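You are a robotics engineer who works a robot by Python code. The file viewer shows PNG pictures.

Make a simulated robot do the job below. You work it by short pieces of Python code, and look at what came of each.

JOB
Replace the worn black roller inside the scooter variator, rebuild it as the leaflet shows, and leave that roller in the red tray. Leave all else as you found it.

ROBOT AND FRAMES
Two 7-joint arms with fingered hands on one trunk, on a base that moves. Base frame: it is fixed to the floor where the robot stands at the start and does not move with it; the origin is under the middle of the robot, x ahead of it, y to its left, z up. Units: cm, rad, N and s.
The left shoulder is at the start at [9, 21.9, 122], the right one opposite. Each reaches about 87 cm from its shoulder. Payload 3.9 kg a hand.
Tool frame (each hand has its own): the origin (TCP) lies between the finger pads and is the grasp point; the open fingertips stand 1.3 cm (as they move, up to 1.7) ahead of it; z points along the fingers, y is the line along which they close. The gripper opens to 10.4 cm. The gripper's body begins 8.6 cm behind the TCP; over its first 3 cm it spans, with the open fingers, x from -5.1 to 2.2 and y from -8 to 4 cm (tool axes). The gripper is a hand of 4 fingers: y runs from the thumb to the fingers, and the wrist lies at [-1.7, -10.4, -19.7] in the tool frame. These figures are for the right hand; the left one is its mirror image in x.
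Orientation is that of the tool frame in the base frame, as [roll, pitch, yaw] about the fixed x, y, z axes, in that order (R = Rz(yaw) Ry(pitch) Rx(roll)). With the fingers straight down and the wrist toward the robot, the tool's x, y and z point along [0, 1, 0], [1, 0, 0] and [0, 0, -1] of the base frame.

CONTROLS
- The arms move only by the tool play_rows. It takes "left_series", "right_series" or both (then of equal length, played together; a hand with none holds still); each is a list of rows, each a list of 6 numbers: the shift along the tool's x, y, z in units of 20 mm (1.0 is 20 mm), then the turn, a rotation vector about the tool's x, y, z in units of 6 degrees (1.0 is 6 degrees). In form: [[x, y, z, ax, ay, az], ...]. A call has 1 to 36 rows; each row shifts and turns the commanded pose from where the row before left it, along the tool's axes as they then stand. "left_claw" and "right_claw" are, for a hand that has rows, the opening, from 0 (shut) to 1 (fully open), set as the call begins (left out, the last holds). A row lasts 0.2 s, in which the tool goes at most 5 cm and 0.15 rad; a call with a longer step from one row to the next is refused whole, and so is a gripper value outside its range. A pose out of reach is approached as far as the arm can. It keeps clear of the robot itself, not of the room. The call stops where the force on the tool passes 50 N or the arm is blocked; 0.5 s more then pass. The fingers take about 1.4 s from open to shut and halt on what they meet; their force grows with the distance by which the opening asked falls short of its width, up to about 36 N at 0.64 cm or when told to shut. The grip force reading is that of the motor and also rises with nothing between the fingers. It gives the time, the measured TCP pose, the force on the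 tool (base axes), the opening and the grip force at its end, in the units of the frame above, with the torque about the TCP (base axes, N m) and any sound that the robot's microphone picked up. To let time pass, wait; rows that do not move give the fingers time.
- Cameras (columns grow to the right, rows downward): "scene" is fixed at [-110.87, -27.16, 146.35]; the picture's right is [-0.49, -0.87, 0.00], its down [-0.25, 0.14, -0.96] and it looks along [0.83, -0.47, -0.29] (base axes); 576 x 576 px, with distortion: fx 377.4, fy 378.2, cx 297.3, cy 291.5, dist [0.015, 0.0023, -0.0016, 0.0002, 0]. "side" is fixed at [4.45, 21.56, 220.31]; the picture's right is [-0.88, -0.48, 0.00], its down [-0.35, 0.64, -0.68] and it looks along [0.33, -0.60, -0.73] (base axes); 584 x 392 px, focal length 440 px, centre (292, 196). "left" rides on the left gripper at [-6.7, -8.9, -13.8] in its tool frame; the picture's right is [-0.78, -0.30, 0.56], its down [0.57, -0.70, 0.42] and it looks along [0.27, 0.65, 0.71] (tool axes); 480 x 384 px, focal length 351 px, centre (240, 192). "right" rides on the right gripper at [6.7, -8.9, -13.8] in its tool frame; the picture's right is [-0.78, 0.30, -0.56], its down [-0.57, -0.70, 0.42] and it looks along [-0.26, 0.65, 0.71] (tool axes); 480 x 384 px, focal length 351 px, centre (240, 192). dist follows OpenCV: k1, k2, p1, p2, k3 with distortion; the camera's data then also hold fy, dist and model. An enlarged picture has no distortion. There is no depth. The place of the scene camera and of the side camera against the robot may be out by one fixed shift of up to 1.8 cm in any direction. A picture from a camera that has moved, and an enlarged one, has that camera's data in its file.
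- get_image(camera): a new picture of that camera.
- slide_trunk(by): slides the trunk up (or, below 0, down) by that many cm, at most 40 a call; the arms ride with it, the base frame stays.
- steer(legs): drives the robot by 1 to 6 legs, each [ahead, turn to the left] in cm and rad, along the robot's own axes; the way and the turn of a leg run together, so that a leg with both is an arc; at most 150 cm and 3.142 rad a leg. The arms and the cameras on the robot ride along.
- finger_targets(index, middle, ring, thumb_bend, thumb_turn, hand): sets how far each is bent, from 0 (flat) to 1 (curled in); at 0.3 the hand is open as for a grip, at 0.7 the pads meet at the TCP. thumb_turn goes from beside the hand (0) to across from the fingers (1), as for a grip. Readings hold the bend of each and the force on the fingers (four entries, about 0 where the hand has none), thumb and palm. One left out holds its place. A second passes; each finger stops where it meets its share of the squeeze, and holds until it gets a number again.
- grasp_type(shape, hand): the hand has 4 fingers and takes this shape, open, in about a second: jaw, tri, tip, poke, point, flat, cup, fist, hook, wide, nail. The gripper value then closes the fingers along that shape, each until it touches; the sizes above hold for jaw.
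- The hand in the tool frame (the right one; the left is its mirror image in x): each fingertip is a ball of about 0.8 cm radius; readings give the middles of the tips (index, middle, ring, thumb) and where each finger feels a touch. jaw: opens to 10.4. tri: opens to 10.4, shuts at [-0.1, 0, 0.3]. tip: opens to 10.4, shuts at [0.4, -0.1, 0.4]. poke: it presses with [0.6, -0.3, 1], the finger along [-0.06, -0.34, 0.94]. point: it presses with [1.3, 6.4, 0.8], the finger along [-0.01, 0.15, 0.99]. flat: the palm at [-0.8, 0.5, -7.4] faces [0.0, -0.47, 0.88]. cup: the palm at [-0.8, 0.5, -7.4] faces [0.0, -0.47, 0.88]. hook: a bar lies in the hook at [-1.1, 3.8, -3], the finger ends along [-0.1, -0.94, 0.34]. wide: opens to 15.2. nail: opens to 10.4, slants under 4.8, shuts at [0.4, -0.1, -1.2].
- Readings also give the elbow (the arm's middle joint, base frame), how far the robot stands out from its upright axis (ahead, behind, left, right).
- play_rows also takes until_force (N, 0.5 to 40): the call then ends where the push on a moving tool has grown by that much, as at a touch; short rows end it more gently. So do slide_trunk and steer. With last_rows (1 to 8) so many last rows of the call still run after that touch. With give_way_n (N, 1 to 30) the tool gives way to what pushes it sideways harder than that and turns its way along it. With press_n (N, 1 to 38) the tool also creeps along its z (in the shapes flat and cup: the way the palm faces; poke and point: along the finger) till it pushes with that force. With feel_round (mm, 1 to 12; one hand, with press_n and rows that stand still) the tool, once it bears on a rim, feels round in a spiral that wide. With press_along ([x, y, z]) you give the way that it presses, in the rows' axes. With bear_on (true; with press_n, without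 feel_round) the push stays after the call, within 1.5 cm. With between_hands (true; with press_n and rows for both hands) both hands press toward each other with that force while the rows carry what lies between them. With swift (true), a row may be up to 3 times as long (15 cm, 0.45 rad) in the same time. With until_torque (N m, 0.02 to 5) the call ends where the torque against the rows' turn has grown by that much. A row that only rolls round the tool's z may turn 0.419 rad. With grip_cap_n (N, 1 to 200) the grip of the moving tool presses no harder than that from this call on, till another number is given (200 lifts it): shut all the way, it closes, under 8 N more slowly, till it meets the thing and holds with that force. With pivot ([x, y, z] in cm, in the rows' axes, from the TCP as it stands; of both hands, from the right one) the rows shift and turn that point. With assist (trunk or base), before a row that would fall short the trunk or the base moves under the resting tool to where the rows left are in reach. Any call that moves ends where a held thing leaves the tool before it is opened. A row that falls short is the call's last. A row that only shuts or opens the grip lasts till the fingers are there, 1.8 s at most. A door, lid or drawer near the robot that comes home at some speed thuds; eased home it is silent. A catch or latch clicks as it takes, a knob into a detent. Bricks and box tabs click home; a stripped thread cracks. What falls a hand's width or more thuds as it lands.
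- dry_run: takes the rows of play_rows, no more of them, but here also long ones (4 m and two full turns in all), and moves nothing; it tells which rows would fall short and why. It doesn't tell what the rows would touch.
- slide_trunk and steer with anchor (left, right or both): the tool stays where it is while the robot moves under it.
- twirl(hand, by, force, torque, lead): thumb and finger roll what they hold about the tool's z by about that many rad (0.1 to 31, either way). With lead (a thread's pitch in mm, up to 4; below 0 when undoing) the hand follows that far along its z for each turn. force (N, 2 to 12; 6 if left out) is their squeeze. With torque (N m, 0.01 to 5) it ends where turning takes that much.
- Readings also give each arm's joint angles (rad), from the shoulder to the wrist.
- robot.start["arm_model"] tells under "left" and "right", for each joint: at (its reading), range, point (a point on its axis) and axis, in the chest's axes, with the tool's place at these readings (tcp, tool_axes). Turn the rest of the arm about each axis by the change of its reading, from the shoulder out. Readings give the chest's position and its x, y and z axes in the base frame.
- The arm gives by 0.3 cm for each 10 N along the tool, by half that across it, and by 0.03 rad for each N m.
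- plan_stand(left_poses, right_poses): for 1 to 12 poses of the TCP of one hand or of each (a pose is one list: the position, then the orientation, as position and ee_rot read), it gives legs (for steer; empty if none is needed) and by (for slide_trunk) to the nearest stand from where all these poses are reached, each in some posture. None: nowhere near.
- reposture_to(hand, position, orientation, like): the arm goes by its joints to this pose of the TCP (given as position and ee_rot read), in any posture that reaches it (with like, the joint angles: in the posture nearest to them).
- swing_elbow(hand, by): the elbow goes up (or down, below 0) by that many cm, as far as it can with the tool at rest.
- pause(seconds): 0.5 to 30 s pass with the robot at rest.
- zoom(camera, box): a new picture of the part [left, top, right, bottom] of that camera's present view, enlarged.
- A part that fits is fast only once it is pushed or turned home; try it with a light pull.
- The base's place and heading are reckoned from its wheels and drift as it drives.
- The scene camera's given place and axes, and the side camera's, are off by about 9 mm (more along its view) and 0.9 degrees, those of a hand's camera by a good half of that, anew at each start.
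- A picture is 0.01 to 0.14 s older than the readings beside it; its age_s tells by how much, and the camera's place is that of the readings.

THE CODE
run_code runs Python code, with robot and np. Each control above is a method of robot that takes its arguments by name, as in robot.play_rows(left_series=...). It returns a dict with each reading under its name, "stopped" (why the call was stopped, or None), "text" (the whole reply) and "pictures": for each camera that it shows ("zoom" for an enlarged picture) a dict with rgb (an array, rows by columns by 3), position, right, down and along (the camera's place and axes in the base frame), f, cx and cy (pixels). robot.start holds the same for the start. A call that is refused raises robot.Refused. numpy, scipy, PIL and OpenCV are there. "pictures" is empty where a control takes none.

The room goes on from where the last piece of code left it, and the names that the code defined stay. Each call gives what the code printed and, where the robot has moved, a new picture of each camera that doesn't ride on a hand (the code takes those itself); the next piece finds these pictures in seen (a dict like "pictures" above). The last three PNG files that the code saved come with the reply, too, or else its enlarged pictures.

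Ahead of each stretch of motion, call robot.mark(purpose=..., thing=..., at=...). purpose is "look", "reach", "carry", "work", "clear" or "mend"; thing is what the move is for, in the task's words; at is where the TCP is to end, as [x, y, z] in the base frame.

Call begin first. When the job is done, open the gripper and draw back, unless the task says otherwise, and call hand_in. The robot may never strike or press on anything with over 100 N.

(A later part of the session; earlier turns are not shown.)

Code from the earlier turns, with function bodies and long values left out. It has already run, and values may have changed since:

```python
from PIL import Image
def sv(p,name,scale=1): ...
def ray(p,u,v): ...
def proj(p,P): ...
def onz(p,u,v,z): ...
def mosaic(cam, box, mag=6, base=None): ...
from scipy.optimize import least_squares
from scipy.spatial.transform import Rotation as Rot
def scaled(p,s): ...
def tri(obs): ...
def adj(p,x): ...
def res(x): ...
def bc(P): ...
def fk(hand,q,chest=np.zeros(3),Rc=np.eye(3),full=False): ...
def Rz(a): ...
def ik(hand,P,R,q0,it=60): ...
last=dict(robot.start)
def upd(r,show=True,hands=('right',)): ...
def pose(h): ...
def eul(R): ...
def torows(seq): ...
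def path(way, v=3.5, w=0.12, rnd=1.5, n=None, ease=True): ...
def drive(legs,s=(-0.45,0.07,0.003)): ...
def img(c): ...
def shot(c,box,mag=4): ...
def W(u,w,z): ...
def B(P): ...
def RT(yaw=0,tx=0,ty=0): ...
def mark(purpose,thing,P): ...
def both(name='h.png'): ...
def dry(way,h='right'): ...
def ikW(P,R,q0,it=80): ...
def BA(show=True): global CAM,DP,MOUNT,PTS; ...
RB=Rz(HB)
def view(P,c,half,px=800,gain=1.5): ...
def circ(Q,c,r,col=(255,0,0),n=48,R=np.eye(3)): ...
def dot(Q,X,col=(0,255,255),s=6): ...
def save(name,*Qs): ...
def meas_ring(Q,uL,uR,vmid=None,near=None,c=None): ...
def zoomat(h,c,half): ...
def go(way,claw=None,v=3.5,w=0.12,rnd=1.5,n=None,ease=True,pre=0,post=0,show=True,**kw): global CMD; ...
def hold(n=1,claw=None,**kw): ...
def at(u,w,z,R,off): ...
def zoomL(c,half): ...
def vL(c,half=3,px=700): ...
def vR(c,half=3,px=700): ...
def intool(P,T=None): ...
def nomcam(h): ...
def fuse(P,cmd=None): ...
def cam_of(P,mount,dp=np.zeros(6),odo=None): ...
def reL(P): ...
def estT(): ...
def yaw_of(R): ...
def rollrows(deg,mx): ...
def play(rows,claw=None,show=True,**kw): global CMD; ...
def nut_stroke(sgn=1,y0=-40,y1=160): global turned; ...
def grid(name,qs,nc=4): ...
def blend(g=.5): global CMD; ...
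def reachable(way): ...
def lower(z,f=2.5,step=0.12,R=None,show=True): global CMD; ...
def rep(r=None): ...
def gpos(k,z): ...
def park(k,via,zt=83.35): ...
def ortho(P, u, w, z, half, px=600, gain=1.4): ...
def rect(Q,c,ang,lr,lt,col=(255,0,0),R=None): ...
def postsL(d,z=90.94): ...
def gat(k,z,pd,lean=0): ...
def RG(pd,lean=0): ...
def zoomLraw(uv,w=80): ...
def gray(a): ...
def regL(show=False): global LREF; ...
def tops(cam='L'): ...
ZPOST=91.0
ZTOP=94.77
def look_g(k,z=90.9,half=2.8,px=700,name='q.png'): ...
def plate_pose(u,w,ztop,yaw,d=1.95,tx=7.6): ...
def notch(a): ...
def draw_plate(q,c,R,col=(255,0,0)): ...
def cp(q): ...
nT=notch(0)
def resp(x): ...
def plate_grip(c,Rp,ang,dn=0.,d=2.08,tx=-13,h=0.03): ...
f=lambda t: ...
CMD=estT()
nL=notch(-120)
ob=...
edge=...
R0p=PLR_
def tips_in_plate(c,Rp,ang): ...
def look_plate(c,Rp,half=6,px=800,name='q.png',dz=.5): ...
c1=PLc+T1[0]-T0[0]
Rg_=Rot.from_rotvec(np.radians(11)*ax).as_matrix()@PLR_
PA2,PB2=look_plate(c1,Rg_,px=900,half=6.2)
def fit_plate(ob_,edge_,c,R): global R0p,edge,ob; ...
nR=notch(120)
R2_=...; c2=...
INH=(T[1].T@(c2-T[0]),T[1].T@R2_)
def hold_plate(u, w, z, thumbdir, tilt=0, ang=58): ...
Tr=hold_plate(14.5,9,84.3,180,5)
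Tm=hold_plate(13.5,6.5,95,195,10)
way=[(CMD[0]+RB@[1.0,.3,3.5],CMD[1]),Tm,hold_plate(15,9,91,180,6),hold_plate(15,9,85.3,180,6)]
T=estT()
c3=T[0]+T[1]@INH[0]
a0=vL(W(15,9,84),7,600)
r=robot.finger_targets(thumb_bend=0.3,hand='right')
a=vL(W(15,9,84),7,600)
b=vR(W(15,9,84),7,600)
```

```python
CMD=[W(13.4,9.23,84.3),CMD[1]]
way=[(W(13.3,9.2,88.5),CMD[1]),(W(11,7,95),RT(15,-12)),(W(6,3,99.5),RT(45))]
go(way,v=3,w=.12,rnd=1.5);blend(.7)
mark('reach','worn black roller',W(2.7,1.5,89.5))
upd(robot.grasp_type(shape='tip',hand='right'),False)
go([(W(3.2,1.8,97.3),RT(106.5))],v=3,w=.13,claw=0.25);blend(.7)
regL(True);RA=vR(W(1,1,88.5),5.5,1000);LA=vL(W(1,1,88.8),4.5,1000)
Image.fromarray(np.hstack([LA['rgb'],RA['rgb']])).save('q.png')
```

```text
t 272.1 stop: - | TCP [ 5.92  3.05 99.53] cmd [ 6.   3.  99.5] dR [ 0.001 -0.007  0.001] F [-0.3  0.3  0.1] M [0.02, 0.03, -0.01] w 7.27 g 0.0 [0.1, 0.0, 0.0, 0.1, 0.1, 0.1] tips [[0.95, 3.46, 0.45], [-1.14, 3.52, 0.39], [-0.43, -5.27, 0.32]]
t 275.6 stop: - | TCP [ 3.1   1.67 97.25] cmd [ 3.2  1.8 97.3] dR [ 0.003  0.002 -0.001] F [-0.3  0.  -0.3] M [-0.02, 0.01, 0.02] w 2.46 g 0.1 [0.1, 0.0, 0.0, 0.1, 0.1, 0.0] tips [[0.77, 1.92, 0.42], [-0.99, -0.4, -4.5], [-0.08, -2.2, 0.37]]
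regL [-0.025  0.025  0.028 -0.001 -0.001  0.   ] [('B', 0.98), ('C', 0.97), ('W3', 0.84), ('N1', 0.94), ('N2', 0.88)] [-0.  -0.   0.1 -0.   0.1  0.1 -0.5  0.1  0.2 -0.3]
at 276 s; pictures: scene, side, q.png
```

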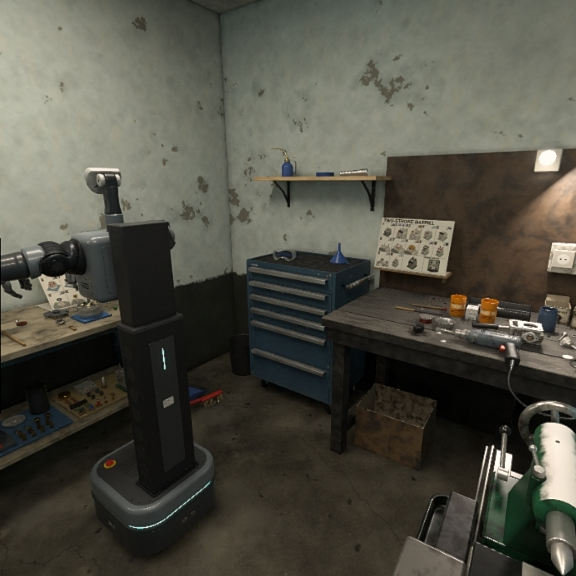

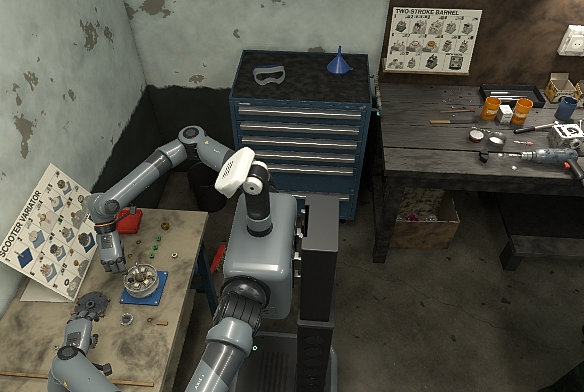

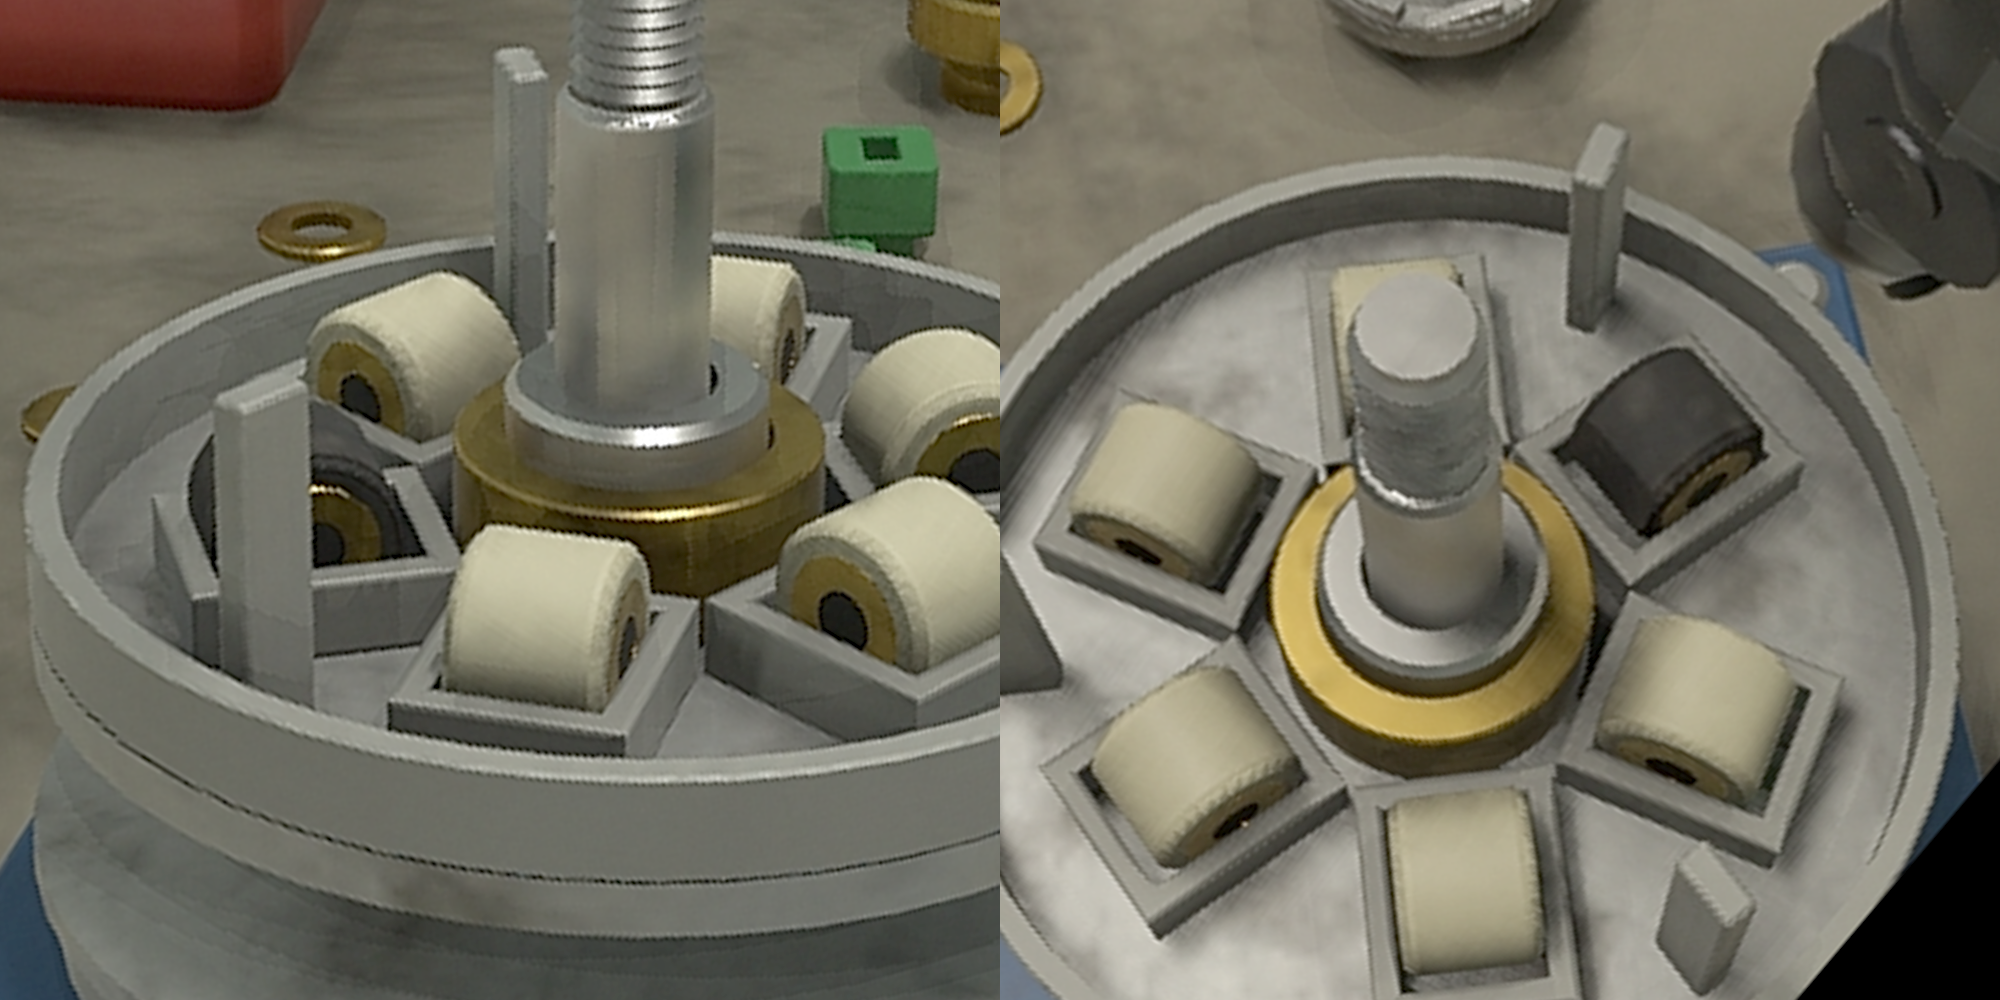

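```python
def pol(a,r,t,z): return W(*(Rz(a)@[r,t,0])[:2],z)
names_='d rc zc hl ri ro hw zw dx dy dz'.split()
def model(x):
    d,rc,zc,hl,ri,ro,hw,zw=x[:8];RAc=RA|dict(position=RA['position']+RB@x[8:11])
    O=[(LA,pol(90+d,ro,-hw,zw),(390,703)),(RAc,pol(90+d,ro,-hw,zw),(484,255)),(LA,pol(90+d,ro,hw,zw),(625,736)),(RAc,pol(90+d,ro,hw,zw),(308,262)),(LA,pol(90+d,ri,hw,zw),(698,599)),
    (LA,pol(150+d,ro,-hw,zw),(918,697)),(RAc,pol(150+d,ro,-hw,zw),(120,385)),(LA,pol(150+d,ri,-hw,zw),(706,598)),(RAc,pol(150+d,ri,-hw,zw),(316,466)),(RAc,pol(150+d,ro,hw,zw),(35,535)),(RAc,pol(150+d,ri,hw,zw),(237,607)),
    (LA,pol(30+d,ro,hw,zw),(191,598)),(RAc,pol(30+d,ro,hw,zw),(690,335)),(LA,pol(30+d,ro,-hw,zw),(152,497)),(RAc,pol(30+d,ro,-hw,zw),(802,462)),(RAc,pol(30+d,ri,hw,zw),(517,456)),(RAc,pol(30+d,ri,-hw,zw),(632,584)),
    (RAc,pol(-30+d,ro,hw,zw),(843,677)),(RAc,pol(-30+d,ro,-hw,zw),(778,845)),(RAc,pol(210+d,ro,-hw,zw),(40,765)),(RAc,pol(210+d,ro,hw,zw),(150,915)),
    (LA,pol(30+d,rc,hl,zc),(325,548)),(RAc,pol(30+d,rc,-hl,zc),(708,489)),(LA,pol(-30+d,rc,hl,zc),(360,400)),(RAc,pol(-30+d,rc,-hl,zc),(670,768)),(LA,pol(150+d,rc,-hl,zc),(842,622)),(RAc,pol(150+d,rc,hl,zc),(137,550)),(LA,pol(210+d,rc,-hl,zc),(975,470)),(RAc,pol(210+d,rc,hl,zc),(235,820)),
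    (RAc,W(0,0,ZTOP),(415,325))]
    return O,RAc
s=least_squares(lambda x:np.r_[np.concatenate([proj(q,X)-uv for q,X,uv in model(x)[0]]),x[8:]*10],[0,3,88.4,.7,1.8,4.1,1,88.4,0,0,0],loss='soft_l1',f_scale=3)
print(dict(zip(names_,np.round(s.x,2))));print(np.round(s.fun))
d,rc,zc,hl,ri,ro,hw,zw=s.x[:8];RAc=model(s.x)[1]
a=cp(LA);b=cp(RAc)
Rax=lambda ang:RB@Rz(ang)@np.array([[1,0,0],[0,0,1],[0,-1,0.]])
for q in(a,b):
    circ(q,W(0,0,89.25),1.65);circ(q,W(0,0,89.75),1.15,(0,255,255),n=24);circ(q,W(0,0,88.8),5.5,(255,255,0),n=72);circ(q,W(0,0,87.8),5.25,(255,0,255),n=72)
    for ang,t in((150,-1),(210,1),(30,1),(30,-1),(90,1)):circ(q,pol(ang+d,rc,t*(hl-.08),zc),.9,(0,255,0),n=24,R=Rax(ang+d))
    for ang in(60,-60):rect(q,pol(ang+d,4.5,0,ZPOST),ang+d,.75,.35)
Image.fromarray(np.hstack([a['rgb'],b['rgb']])).save('q.png')
```

```text
{'d': np.float64(-2.89), 'rc': np.float64(3.06), 'zc': np.float64(88.65), 'hl': np.float64(0.7), 'ri': np.float64(1.86), 'ro': np.float64(4.29), 'hw': np.float64(0.99), 'zw': np.float64(88.47), 'dx': np.float64(-0.09), 'dy': np.float64(0.17), 'dz': np.float64(-0.19)}
[ -3.  -2.  -3.  -4. -10.  -3.   1.   6. -11.   3.  -9.   1.  -0.   3.  -4.   2.   1.   0.   1.   4.   0.  15.  -1.  -1.  -1.  -7.  -1.   1.   0.  -6.   1.
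 -11.  -3.  -5.   1.  -2.   0.  -1.   4.   0.  -1.   3.  -6.   1.  -8.   2.  -9.  -3.   9.   0. -16.  -4.   9.   1.  -1.   6.  -4.  -1.  -2.   1.  -1.   2.
  -2.]
at 276 s; pictures: q.png
```

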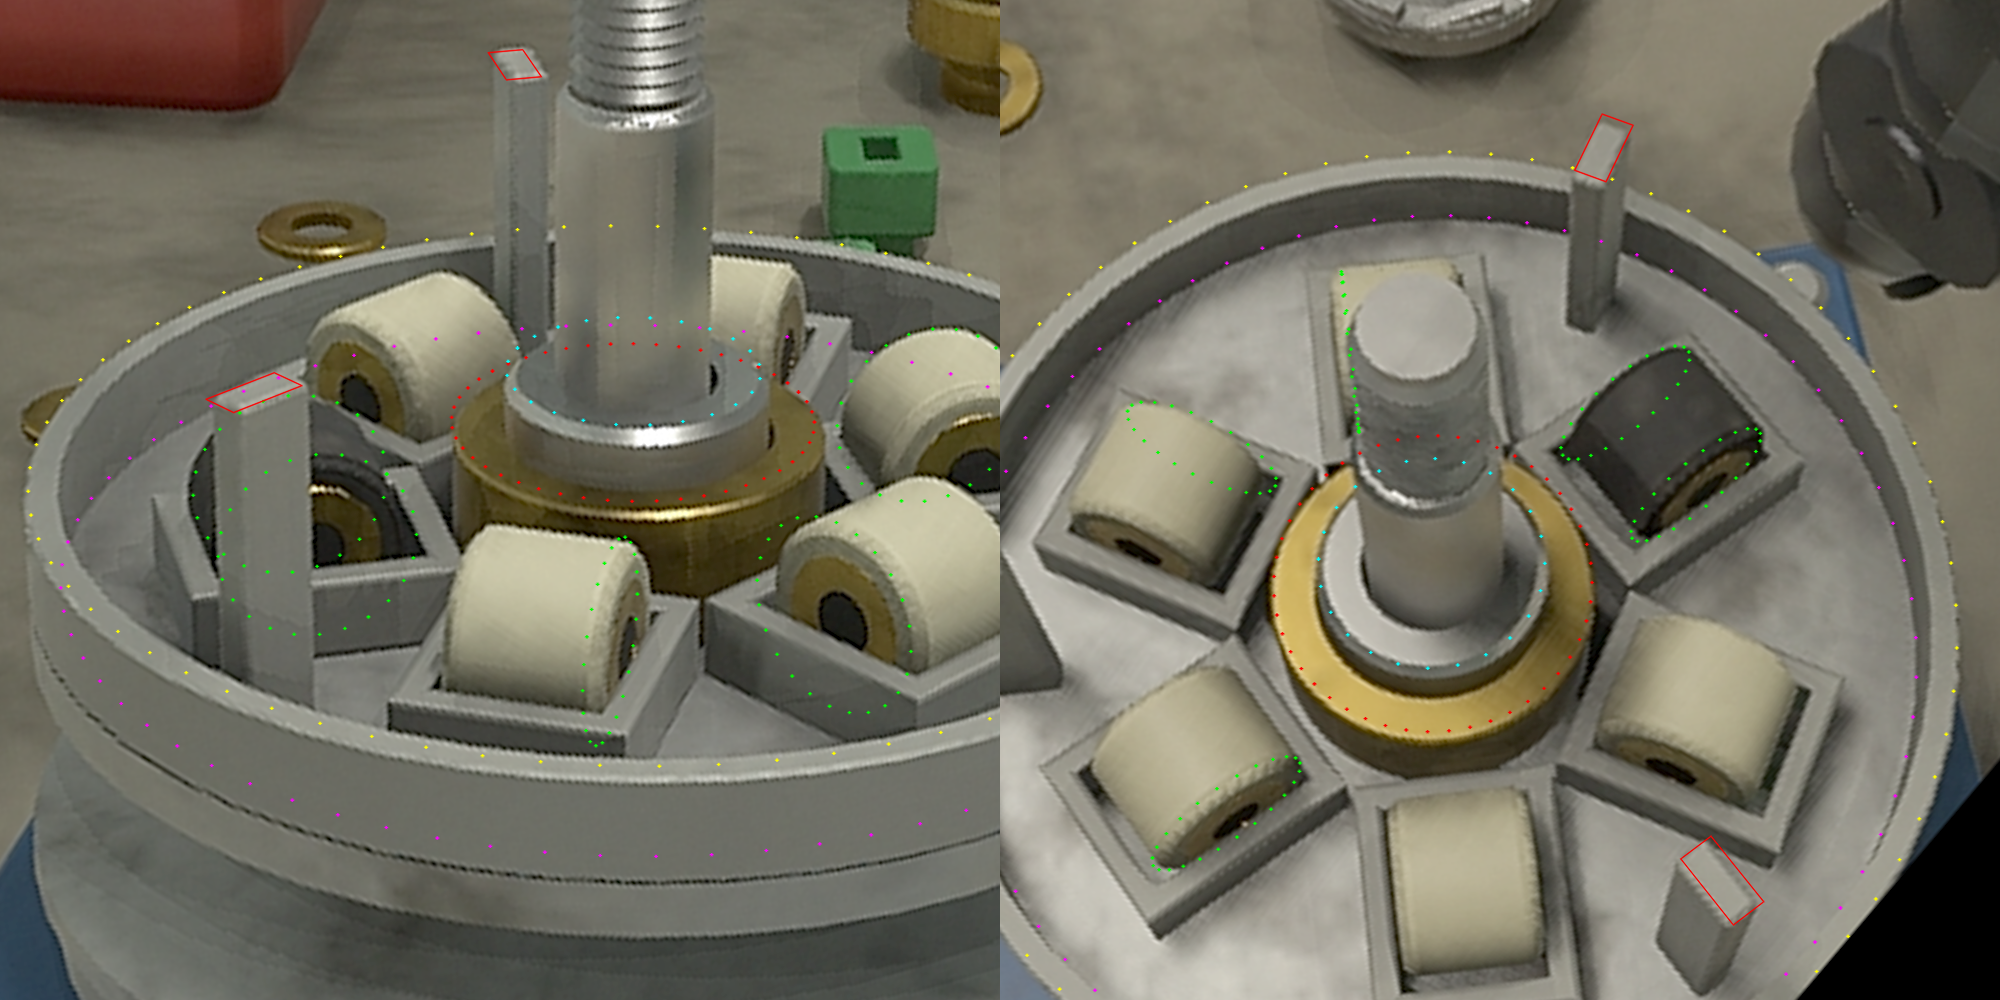

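```python
DELTA=-2.9;AR=30+DELTA
OFFR=np.array([.36,-.15,.38]);RR=RG(AR+98.5,12)
def rol(z,dr=-.08,dt=0): return (pol(AR,3.06+dr,dt,z)-RR@OFFR,RR)
def look_r(z=89.5,half=3,px=800,name='q.png',zc=88.65):
    regL();P,R=estT();c=pol(AR,3.06,0,z)
    a=vL(c,half,px);b=vR(c,half,px)
    for q in(a,b):
        for i in(0,3):dot(q,P+R@last['right_fingertips'][i])
        for t in(-1,1):circ(q,pol(AR,3.06,t*.62,zc),.9,(0,255,0),n=24,R=Rax(AR))
        rect(q,pol(AR+30,4.5,0,ZPOST),AR+30,.75,.35);rect(q,pol(AR,3.075,0,88.46),AR,2.43,2.0,(255,255,0))
    print([np.round(B(P+R@last['right_fingertips'][i])@Rz(AR),2).tolist() for i in(0,3)],[l for l in last['text'].split('\n') if 'right_touch' in l])
    save(name,a,b);return a,b
go([rol(94),rol(91.2)],v=1.8,claw=0.2,rnd=1,until_force=2);blend(.7)
_=look_r(90.3,3.3)
```

```text
t 278.2 stop: - | TCP [ 2.77  1.58 91.64] cmd [ 2.86  1.58 91.65] dR [-0.002  0.007  0.001] F [-0.3  0.4 -0.9] M [0.0, -0.01, -0.03] w 2.03 g 0.1 [0.0, 0.0, 0.1, 0.0, 0.0, 0.0] tips [[0.87, 1.72, 0.4], [-1.06, -0.38, -4.56], [-0.05, -1.93, 0.3]]
[[2.55, 1.96, 91.18], [3.14, -1.76, 91.24]] []
at 278 s; pictures: scene, side, q.png
```

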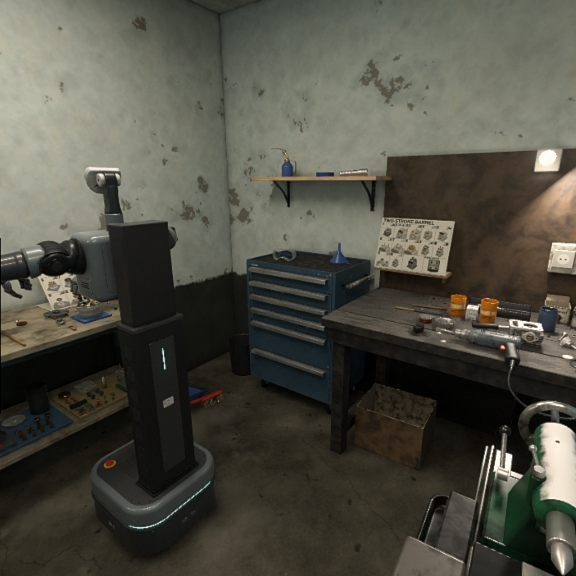

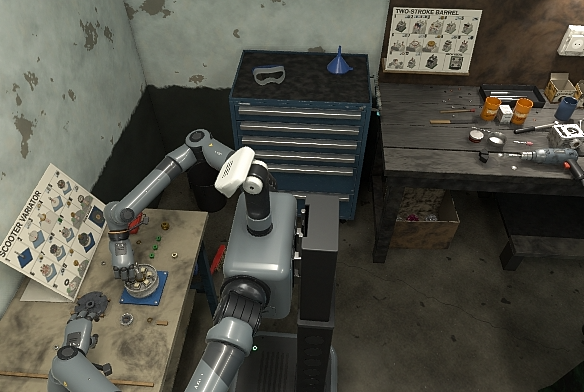

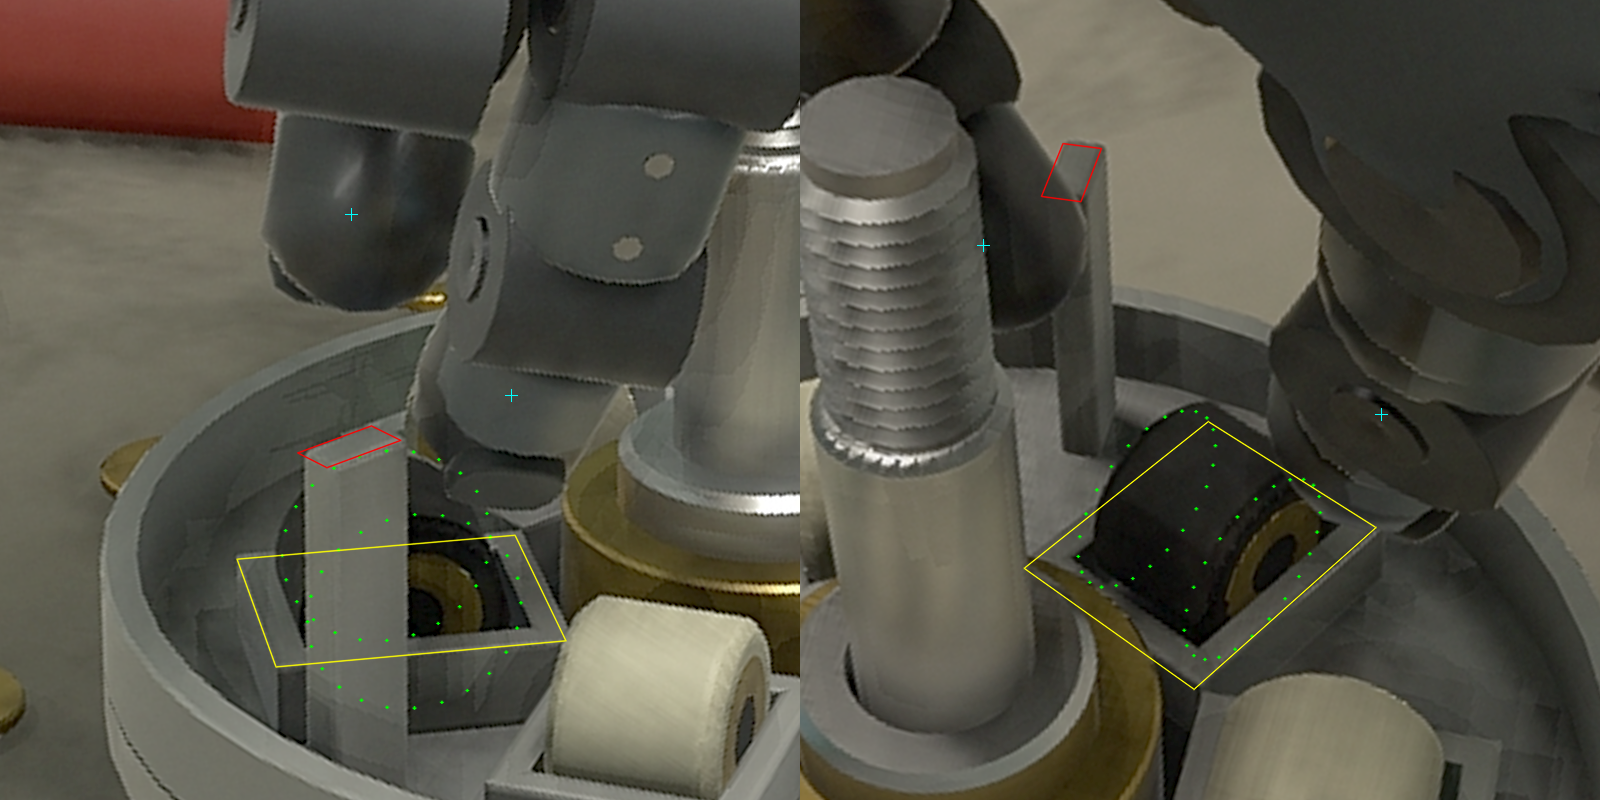

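```python
go([rol(91.0,.05,0)],n=1,ease=False,claw=0.165,post=1,show=False)
go([rol(89.25,.05,0)],v=.4,until_force=1.5);blend()
_=look_r(89.3,2.8)
```

```text
t 280.7 stop: - | TCP [ 3.02  1.68 89.8 ] cmd [ 2.98  1.64 89.7 ] dR [ 0.003 -0.001  0.   ] F [-0.2 -0.4 -0.4] M [0.01, -0.04, -0.03] w 1.78 g 0.0 [0.1, 0.0, 0.0, 0.0, 0.0, 0.1] tips [[0.83, 1.51, 0.34], [-1.11, -0.36, -4.66], [0.0, -1.69, 0.3]]
[[2.84, 1.72, 89.39], [3.39, -1.55, 89.4]] []
at 281 s; pictures: scene, side, q.png
```

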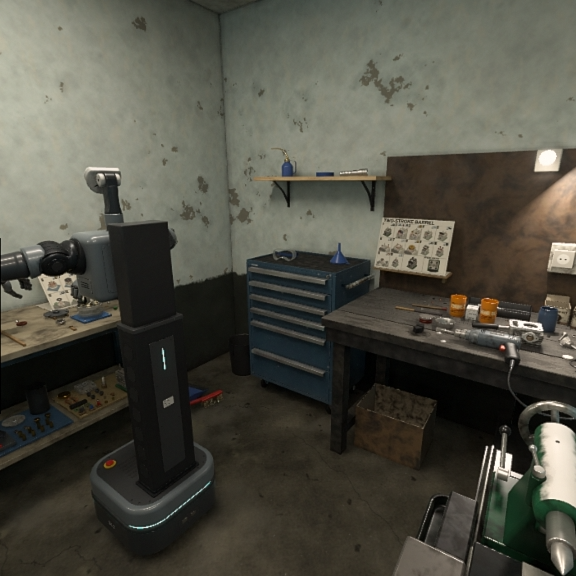

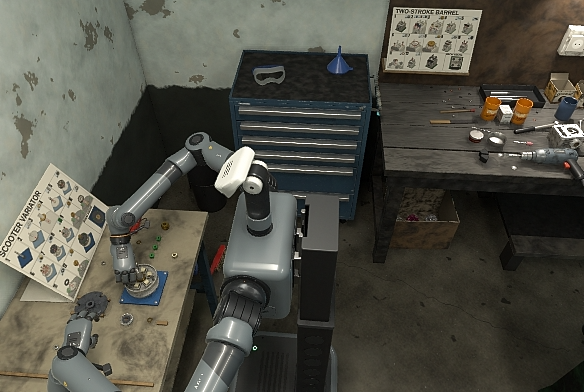

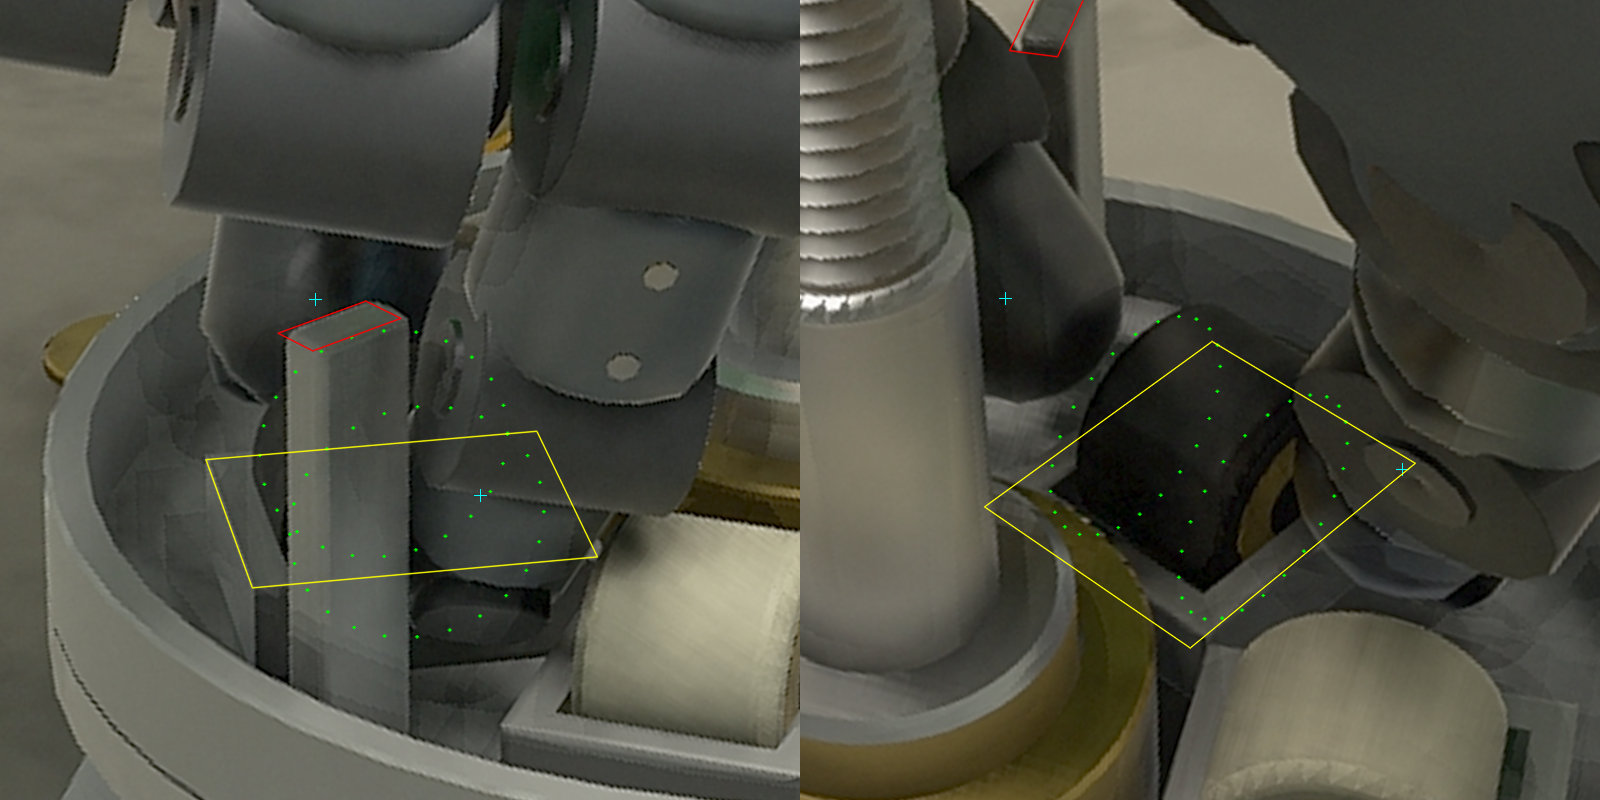

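```python
go([rol(89.05,.03,0)],n=2,ease=False,until_force=1.5)
play([[0.]*6]*3,claw=0,grip_cap_n=6);RGRIP=estT()
_=look_r(89.3,2.8,px=600,name='p.png')
mark('carry','worn black roller',W(15,-28.5,84))
go([(CMD[0]+[0,0,2.4],CMD[1])],v=.4,until_force=4);blend()
_=look_r(90.2,3,px=700,zc=88.65+estT()[0][2]-RGRIP[0][2])
```

```text
t 281.3 stop: - | TCP [ 2.98  1.65 89.61] cmd [ 2.96  1.63 89.5 ] dR [ 0.004 -0.002 -0.   ] F [ 1.  -0.6  0.3] M [0.02, 0.01, 0.01] w 1.78 g 0.1 [1.0, 0.0, 0.0, 0.0, 0.0, 0.1] tips [[0.83, 1.51, 0.34], [-1.11, -0.36, -4.66], [0.0, -1.69, 0.3]]
t 282.8 stop: - | TCP [ 2.98  1.52 89.51] cmd [ 2.96  1.63 89.5 ] dR [ 0.005 -0.002  0.   ] F [-0.4 -0.5  2.7] M [-0.03, 0.05, -0.03] w 1.12 g 6.1 [5.7, 0.0, 0.0, 0.1, 5.6, 0.0] tips [[0.79, 1.19, 0.33], [-1.12, -0.26, -5.45], [-0.06, -1.34, 0.26]]
[[2.74, 1.27, 89.1], [3.35, -1.33, 89.19]] ['right_touch: [[0.71, 0.73, 0.45], -, -, [0.09, -0.74, 0.45]]']
t 285.1 stop: - | TCP [ 3.06  1.62 91.93] cmd [ 2.96  1.63 91.9 ] dR [ 0.004 -0.001  0.   ] F [ 0.  -0.1  1. ] M [0.0, -0.03, 0.01] w 1.21 g 2.8 [2.4, 0.0, 0.0, 0.0, 2.4, 0.0] tips [[0.79, 1.19, 0.33], [-0.99, -0.27, -5.11], [0.08, -1.41, 0.31]]
[[2.85, 1.32, 91.52], [3.33, -1.33, 91.53]] ['right_touch: [[0.68, 0.64, 0.37], -, -, [0.12, -0.72, 0.26]]']
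at 285 s; pictures: scene, side, p.png, q.png
```

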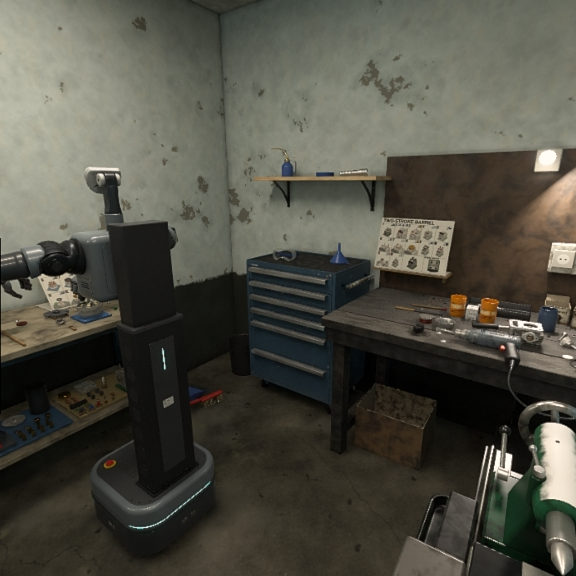

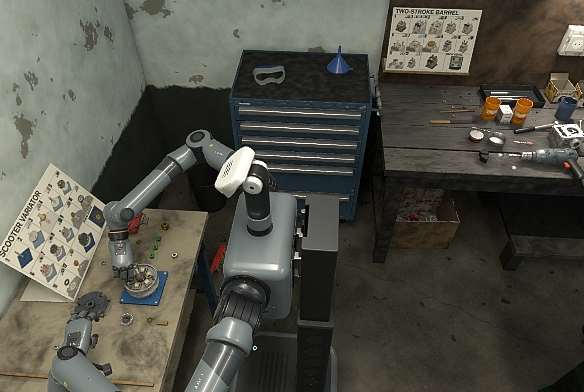

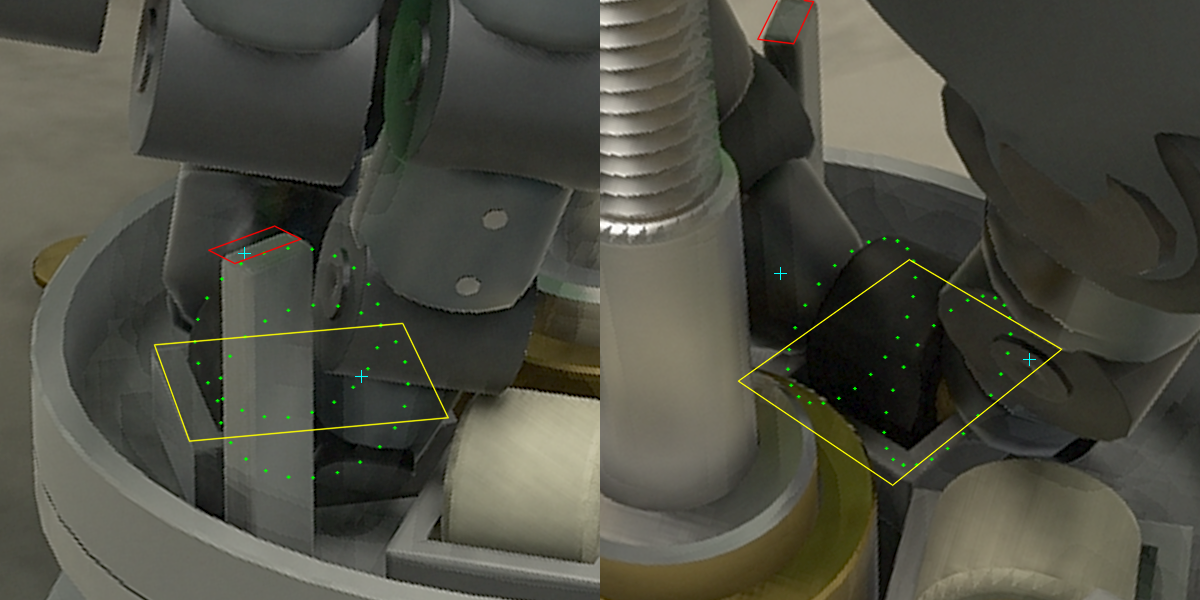

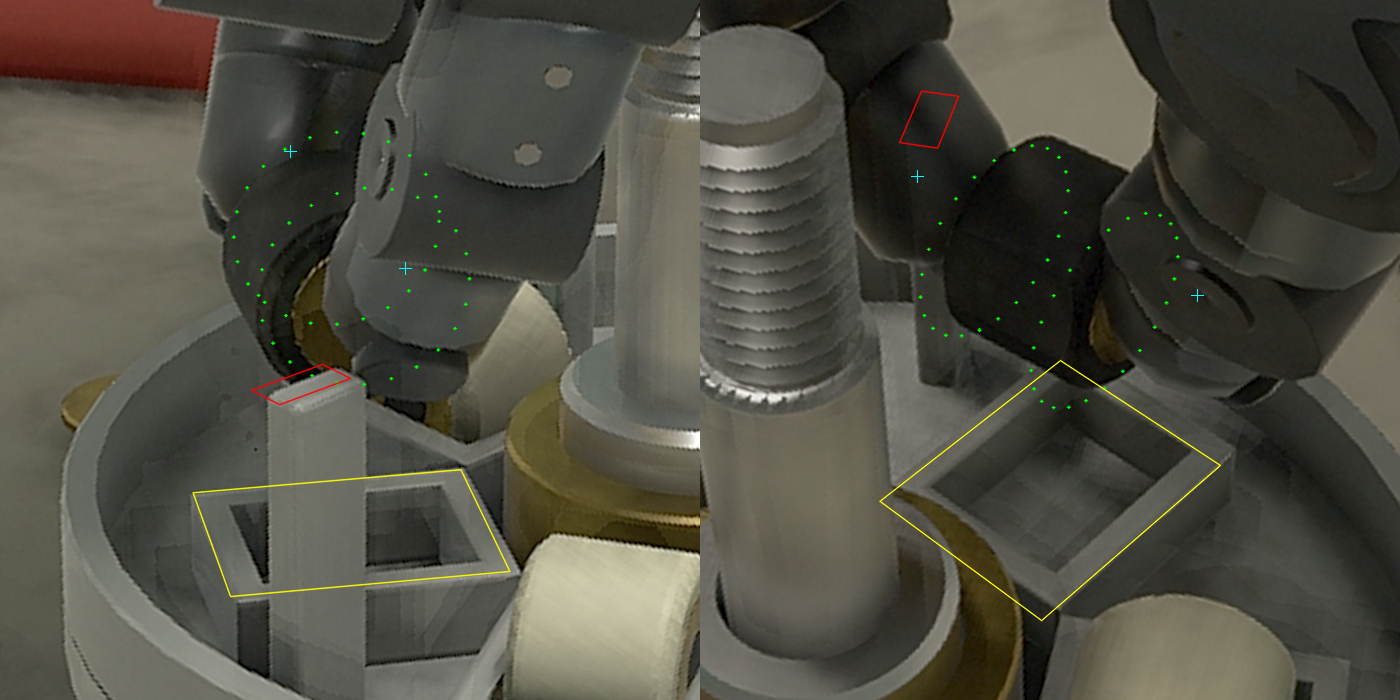

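```python
for k,o in dict(FL=dict(R1=(846,293),L2=(140,415)),FR=dict(R1=(1090,470),L2=(152,313))).items():print(k,np.round(B(tri([(CAM[c],uv) for c,uv in o.items()])[0]),1))
print([np.round(B(onz(CAM['R1'],*uv,84.3)),1) for uv in[(846,293),(1090,470),(768,445)]],np.round(B(onz(CAM['L2'],326,207,84.3)),1))
TR=(14.8,-28.9);Rtr=RG(50,0)
way=[at(4.2,1.5,95,RR,OFFR),at(10,-14,94,RG(85,5),OFFR),at(*TR,89,Rtr,OFFR),at(*TR,84.5,Rtr,OFFR)]
if reachable(way):
    go(way,v=3.3,w=.12,rnd=2.5,claw=0,grip_cap_n=6);blend(.7)
    b=vR(W(*TR,83.3),6,700);a=vL(W(*TR,84),6,700);save('q.png',a,b)
```

```text
FL [ 18.9 -23.   84.4]
FR [ 20.2 -33.6  84.2]
[array([ 19. , -23. ,  84.3]), array([ 19.9, -33.6,  84.3]), array([ 10.6, -23.6,  84.3])] [ 11.5 -34.2  84.3]
t 288.6 stop: - | TCP [ 15.07 -29.1   84.92] cmd [ 15.13 -29.1   84.88] dR [-0.004 -0.005 -0.003] F [0.2 0.6 0.1] M [-0.01, 0.02, 0.0] w 1.21 g 3.2 [2.4, 0.1, 0.0, 0.0, 2.3, 0.1] tips [[0.79, 1.19, 0.33], [-0.99, -0.27, -5.11], [0.08, -1.41, 0.31]]
at 289 s; pictures: scene, side, q.png
```

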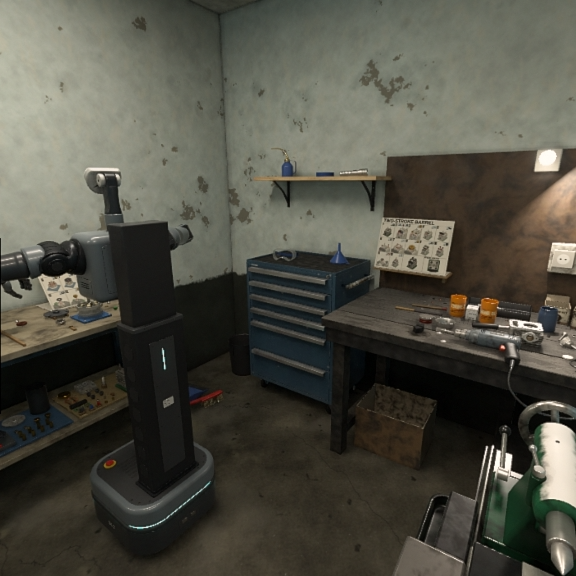

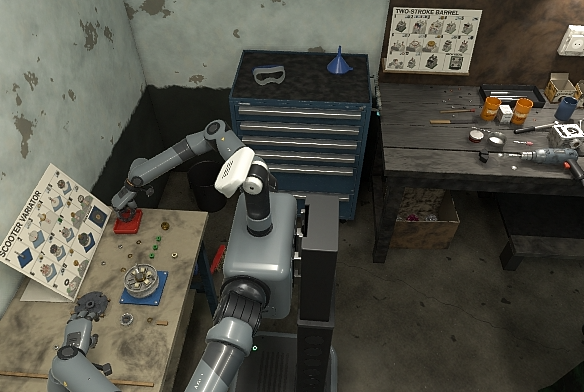

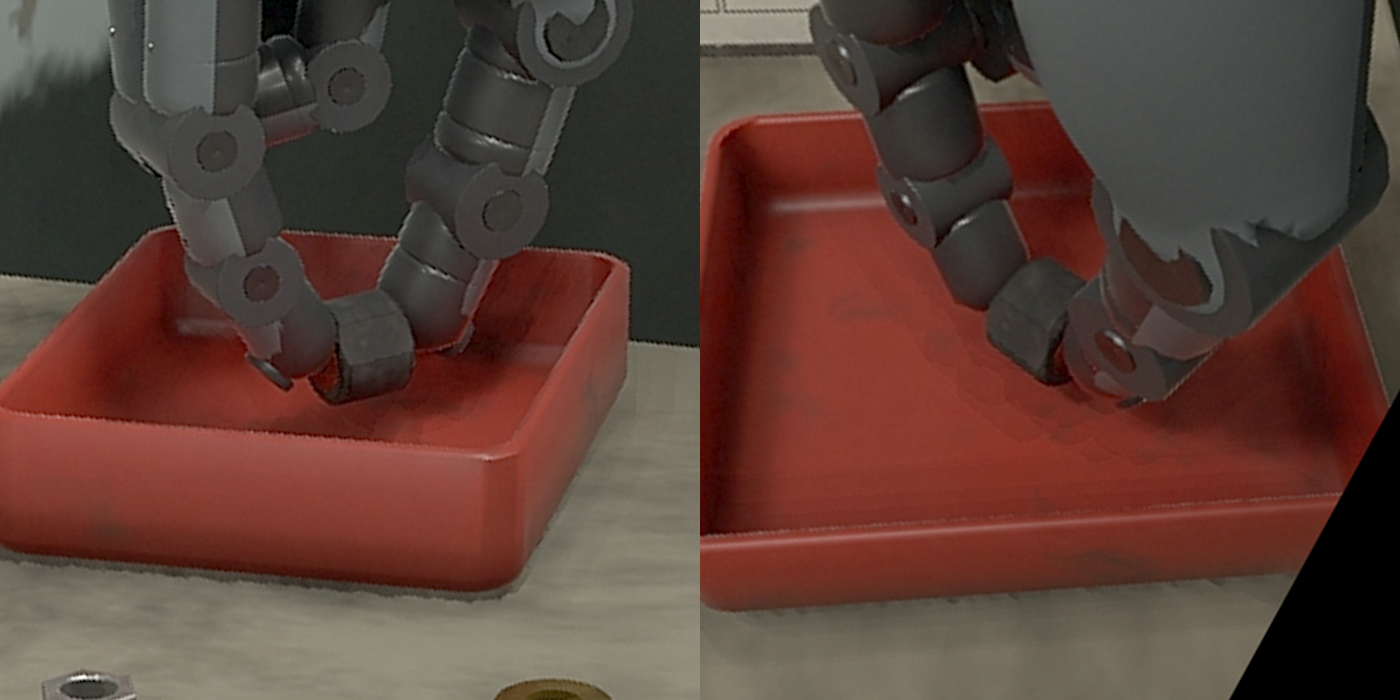

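```python
lower(83.5,f=1.5,step=0.15)
mark('clear','worn black roller',W(*TR,90))
play([[0.]*6],claw=0.24)
NR=(-7.39,-14.0);OFFD=np.array([.38,-.2,.36]);R50=RG(40,50)
mark('reach','new roller',at(*NR,83.05,R50,OFFD)[0])
way=[at(*TR,89.5,Rtr,OFFR),at(5,-23,92,RG(45,15),OFFD),at(NR[0]-.5,NR[1],88.5,RG(40,46),OFFD),at(*NR,85.2,R50,OFFD)]
if reachable(way+[at(*NR,83.05,R50,OFFD),at(*NR,84.5,RG(40,-28),OFFD)]):
    go(way,v=3.3,w=.12,rnd=2,claw=0.29);blend(.7)
    regL();b=vR(W(*NR,83.6),3.3,700);a=vL(W(*NR,84),3.3,700);P,R=estT()
    for q in(a,b):
        circ(q,W(*NR,83.4),.82,n=24);circ(q,W(*NR,82.08),.9,(0,255,0),n=24)
        for i in(0,3):dot(q,P+R@last['right_fingertips'][i])
    save('q.png',a,b);print([np.round(B(P+R@last['right_fingertips'][i]),2) for i in(0,3)])
```

```text
t 290.8 stop: stopped in row 8 (right hand): the force on the tool changed by as much as  | TCP [ 15.09 -29.15  84.17] cmd [ 15.09 -29.1   84.17] dR [-0.003 -0.002 -0.001] F [ 0.1 -1.   0.7] M [0.0, 0.0, 0.03] w 0.99 g 2.7 [2.3, 0.0, 0.1, 0.1, 2.4, 0.0] tips [[0.79, 1.19, 0.33], [-0.99, -0.27, -5.11], [-0.12, -1.37, 0.26]]
t 292.1 stop: - | TCP [ 15.11 -29.14  84.12] cmd [ 15.09 -29.1   84.17] dR [-0.003 -0.002 -0.001] F [-0.5  0.  -0.1] M [0.0, 0.0, -0.04] w 2.62 g 0.0 [0.0, 0.0, 0.0, 0.1, 0.0, 0.1] tips [[0.84, 1.89, 0.38], [-1.12, -0.3, -4.53], [-0.06, -2.06, 0.2]]
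t 295.5 stop: - | TCP [ -7.35 -13.89  85.78] cmd [ -7.32 -13.93  85.75] dR [-0.001  0.004 -0.   ] F [-0.5 -0.1 -0.2] M [-0.02, 0.01, 0.01] w 3.15 g 0.1 [0.0, 0.0, 0.0, 0.1, 0.1, 0.0] tips [[0.83, 2.2, 0.38], [-1.12, -0.3, -4.53], [0.03, -2.37, 0.2]]
[array([ -5.51, -12.46,  85.32]), array([ -9.25, -15.21,  85.19])]
at 296 s; pictures: scene, side, q.png
```

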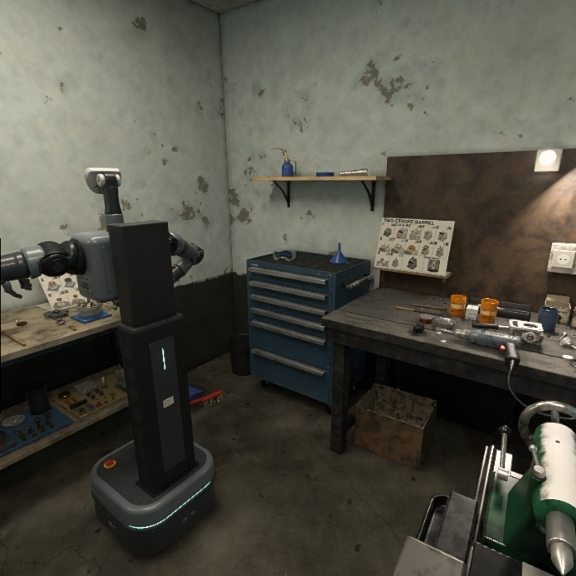

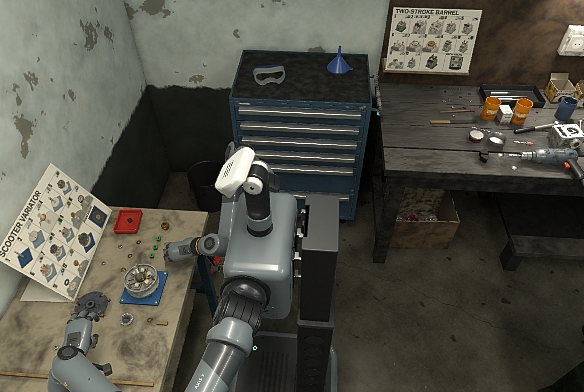

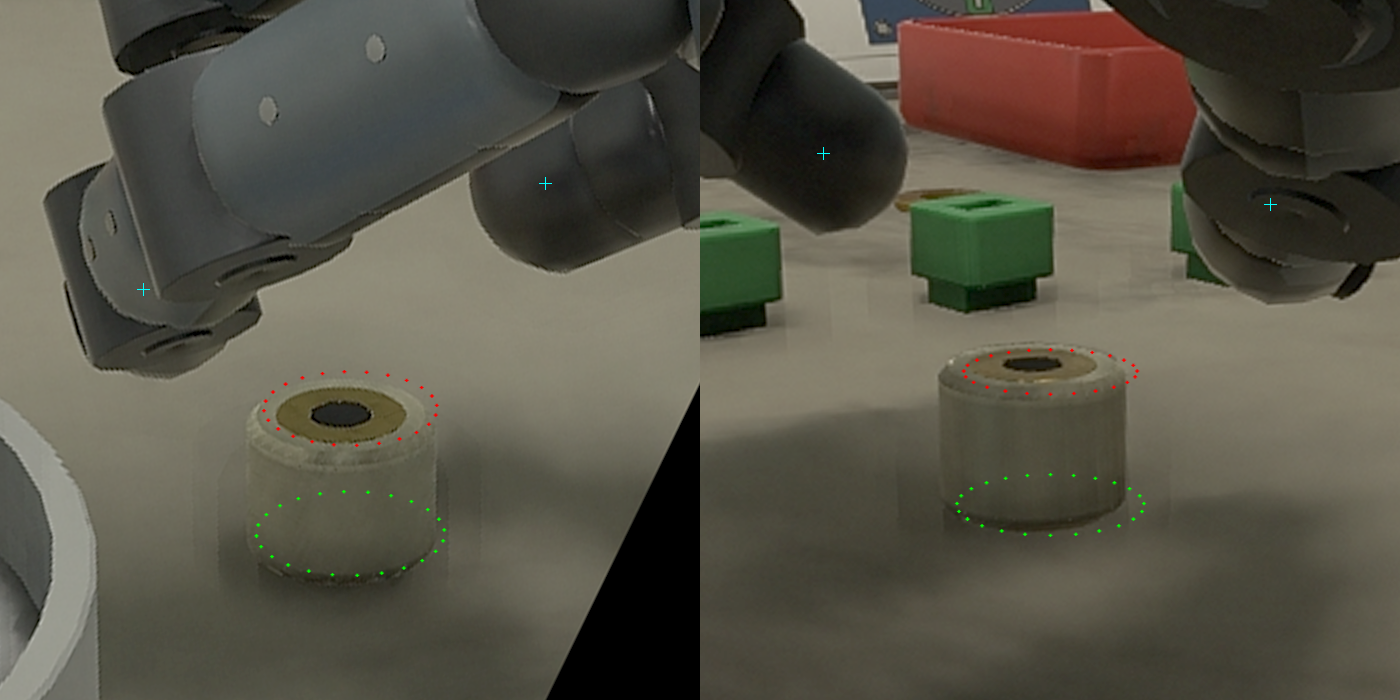

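```python
NR=(-7.31,-13.85)
r=go([at(*NR,83.08,R50,OFFD)],v=.55,until_force=1.5);blend()
play([[0.]*6]*3,claw=0,grip_cap_n=6)
P,R=estT();print([np.round(B(P+R@last['right_fingertips'][i]),2) for i in(0,3)],[l for l in last['text'].split('\n') if 'right_touch' in l])
b=vR(W(*NR,83),2.6,600);a=vL(W(*NR,83),2.6,600);save('q.png',a,b)
```

```text
t 297.2 stop: - | TCP [ -7.27 -13.8   83.57] cmd [ -7.24 -13.78  83.63] dR [0.    0.004 0.001] F [-0.8 -0.8 -0.1] M [0.03, -0.01, 0.03] w 3.15 g 0.0 [0.0, 0.0, 0.1, 0.0, 0.6, 0.1] tips [[0.83, 2.2, 0.38], [-1.12, -0.3, -4.53], [0.03, -2.37, 0.2]]
t 298.9 stop: - | TCP [ -7.26 -13.79  83.56] cmd [ -7.26 -13.79  83.6 ] dR [0.    0.002 0.   ] F [ 0.8  0.6 -0.3] M [0.01, 0.01, 0.01] w 1.4 g 5.7 [4.7, 0.0, 0.0, 0.0, 4.7, 0.2] tips [[0.85, 1.19, 0.38], [-1.16, -0.3, -5.15], [-0.08, -1.6, 0.16]]
[array([ -6.27, -12.86,  82.9 ]), array([ -8.5 , -14.76,  83.22])] ['right_touch: [[0.63, 0.75, 0.52], -, -, [0.04, -1.06, 0.36]]']
at 299 s; pictures: scene, side, q.png
```

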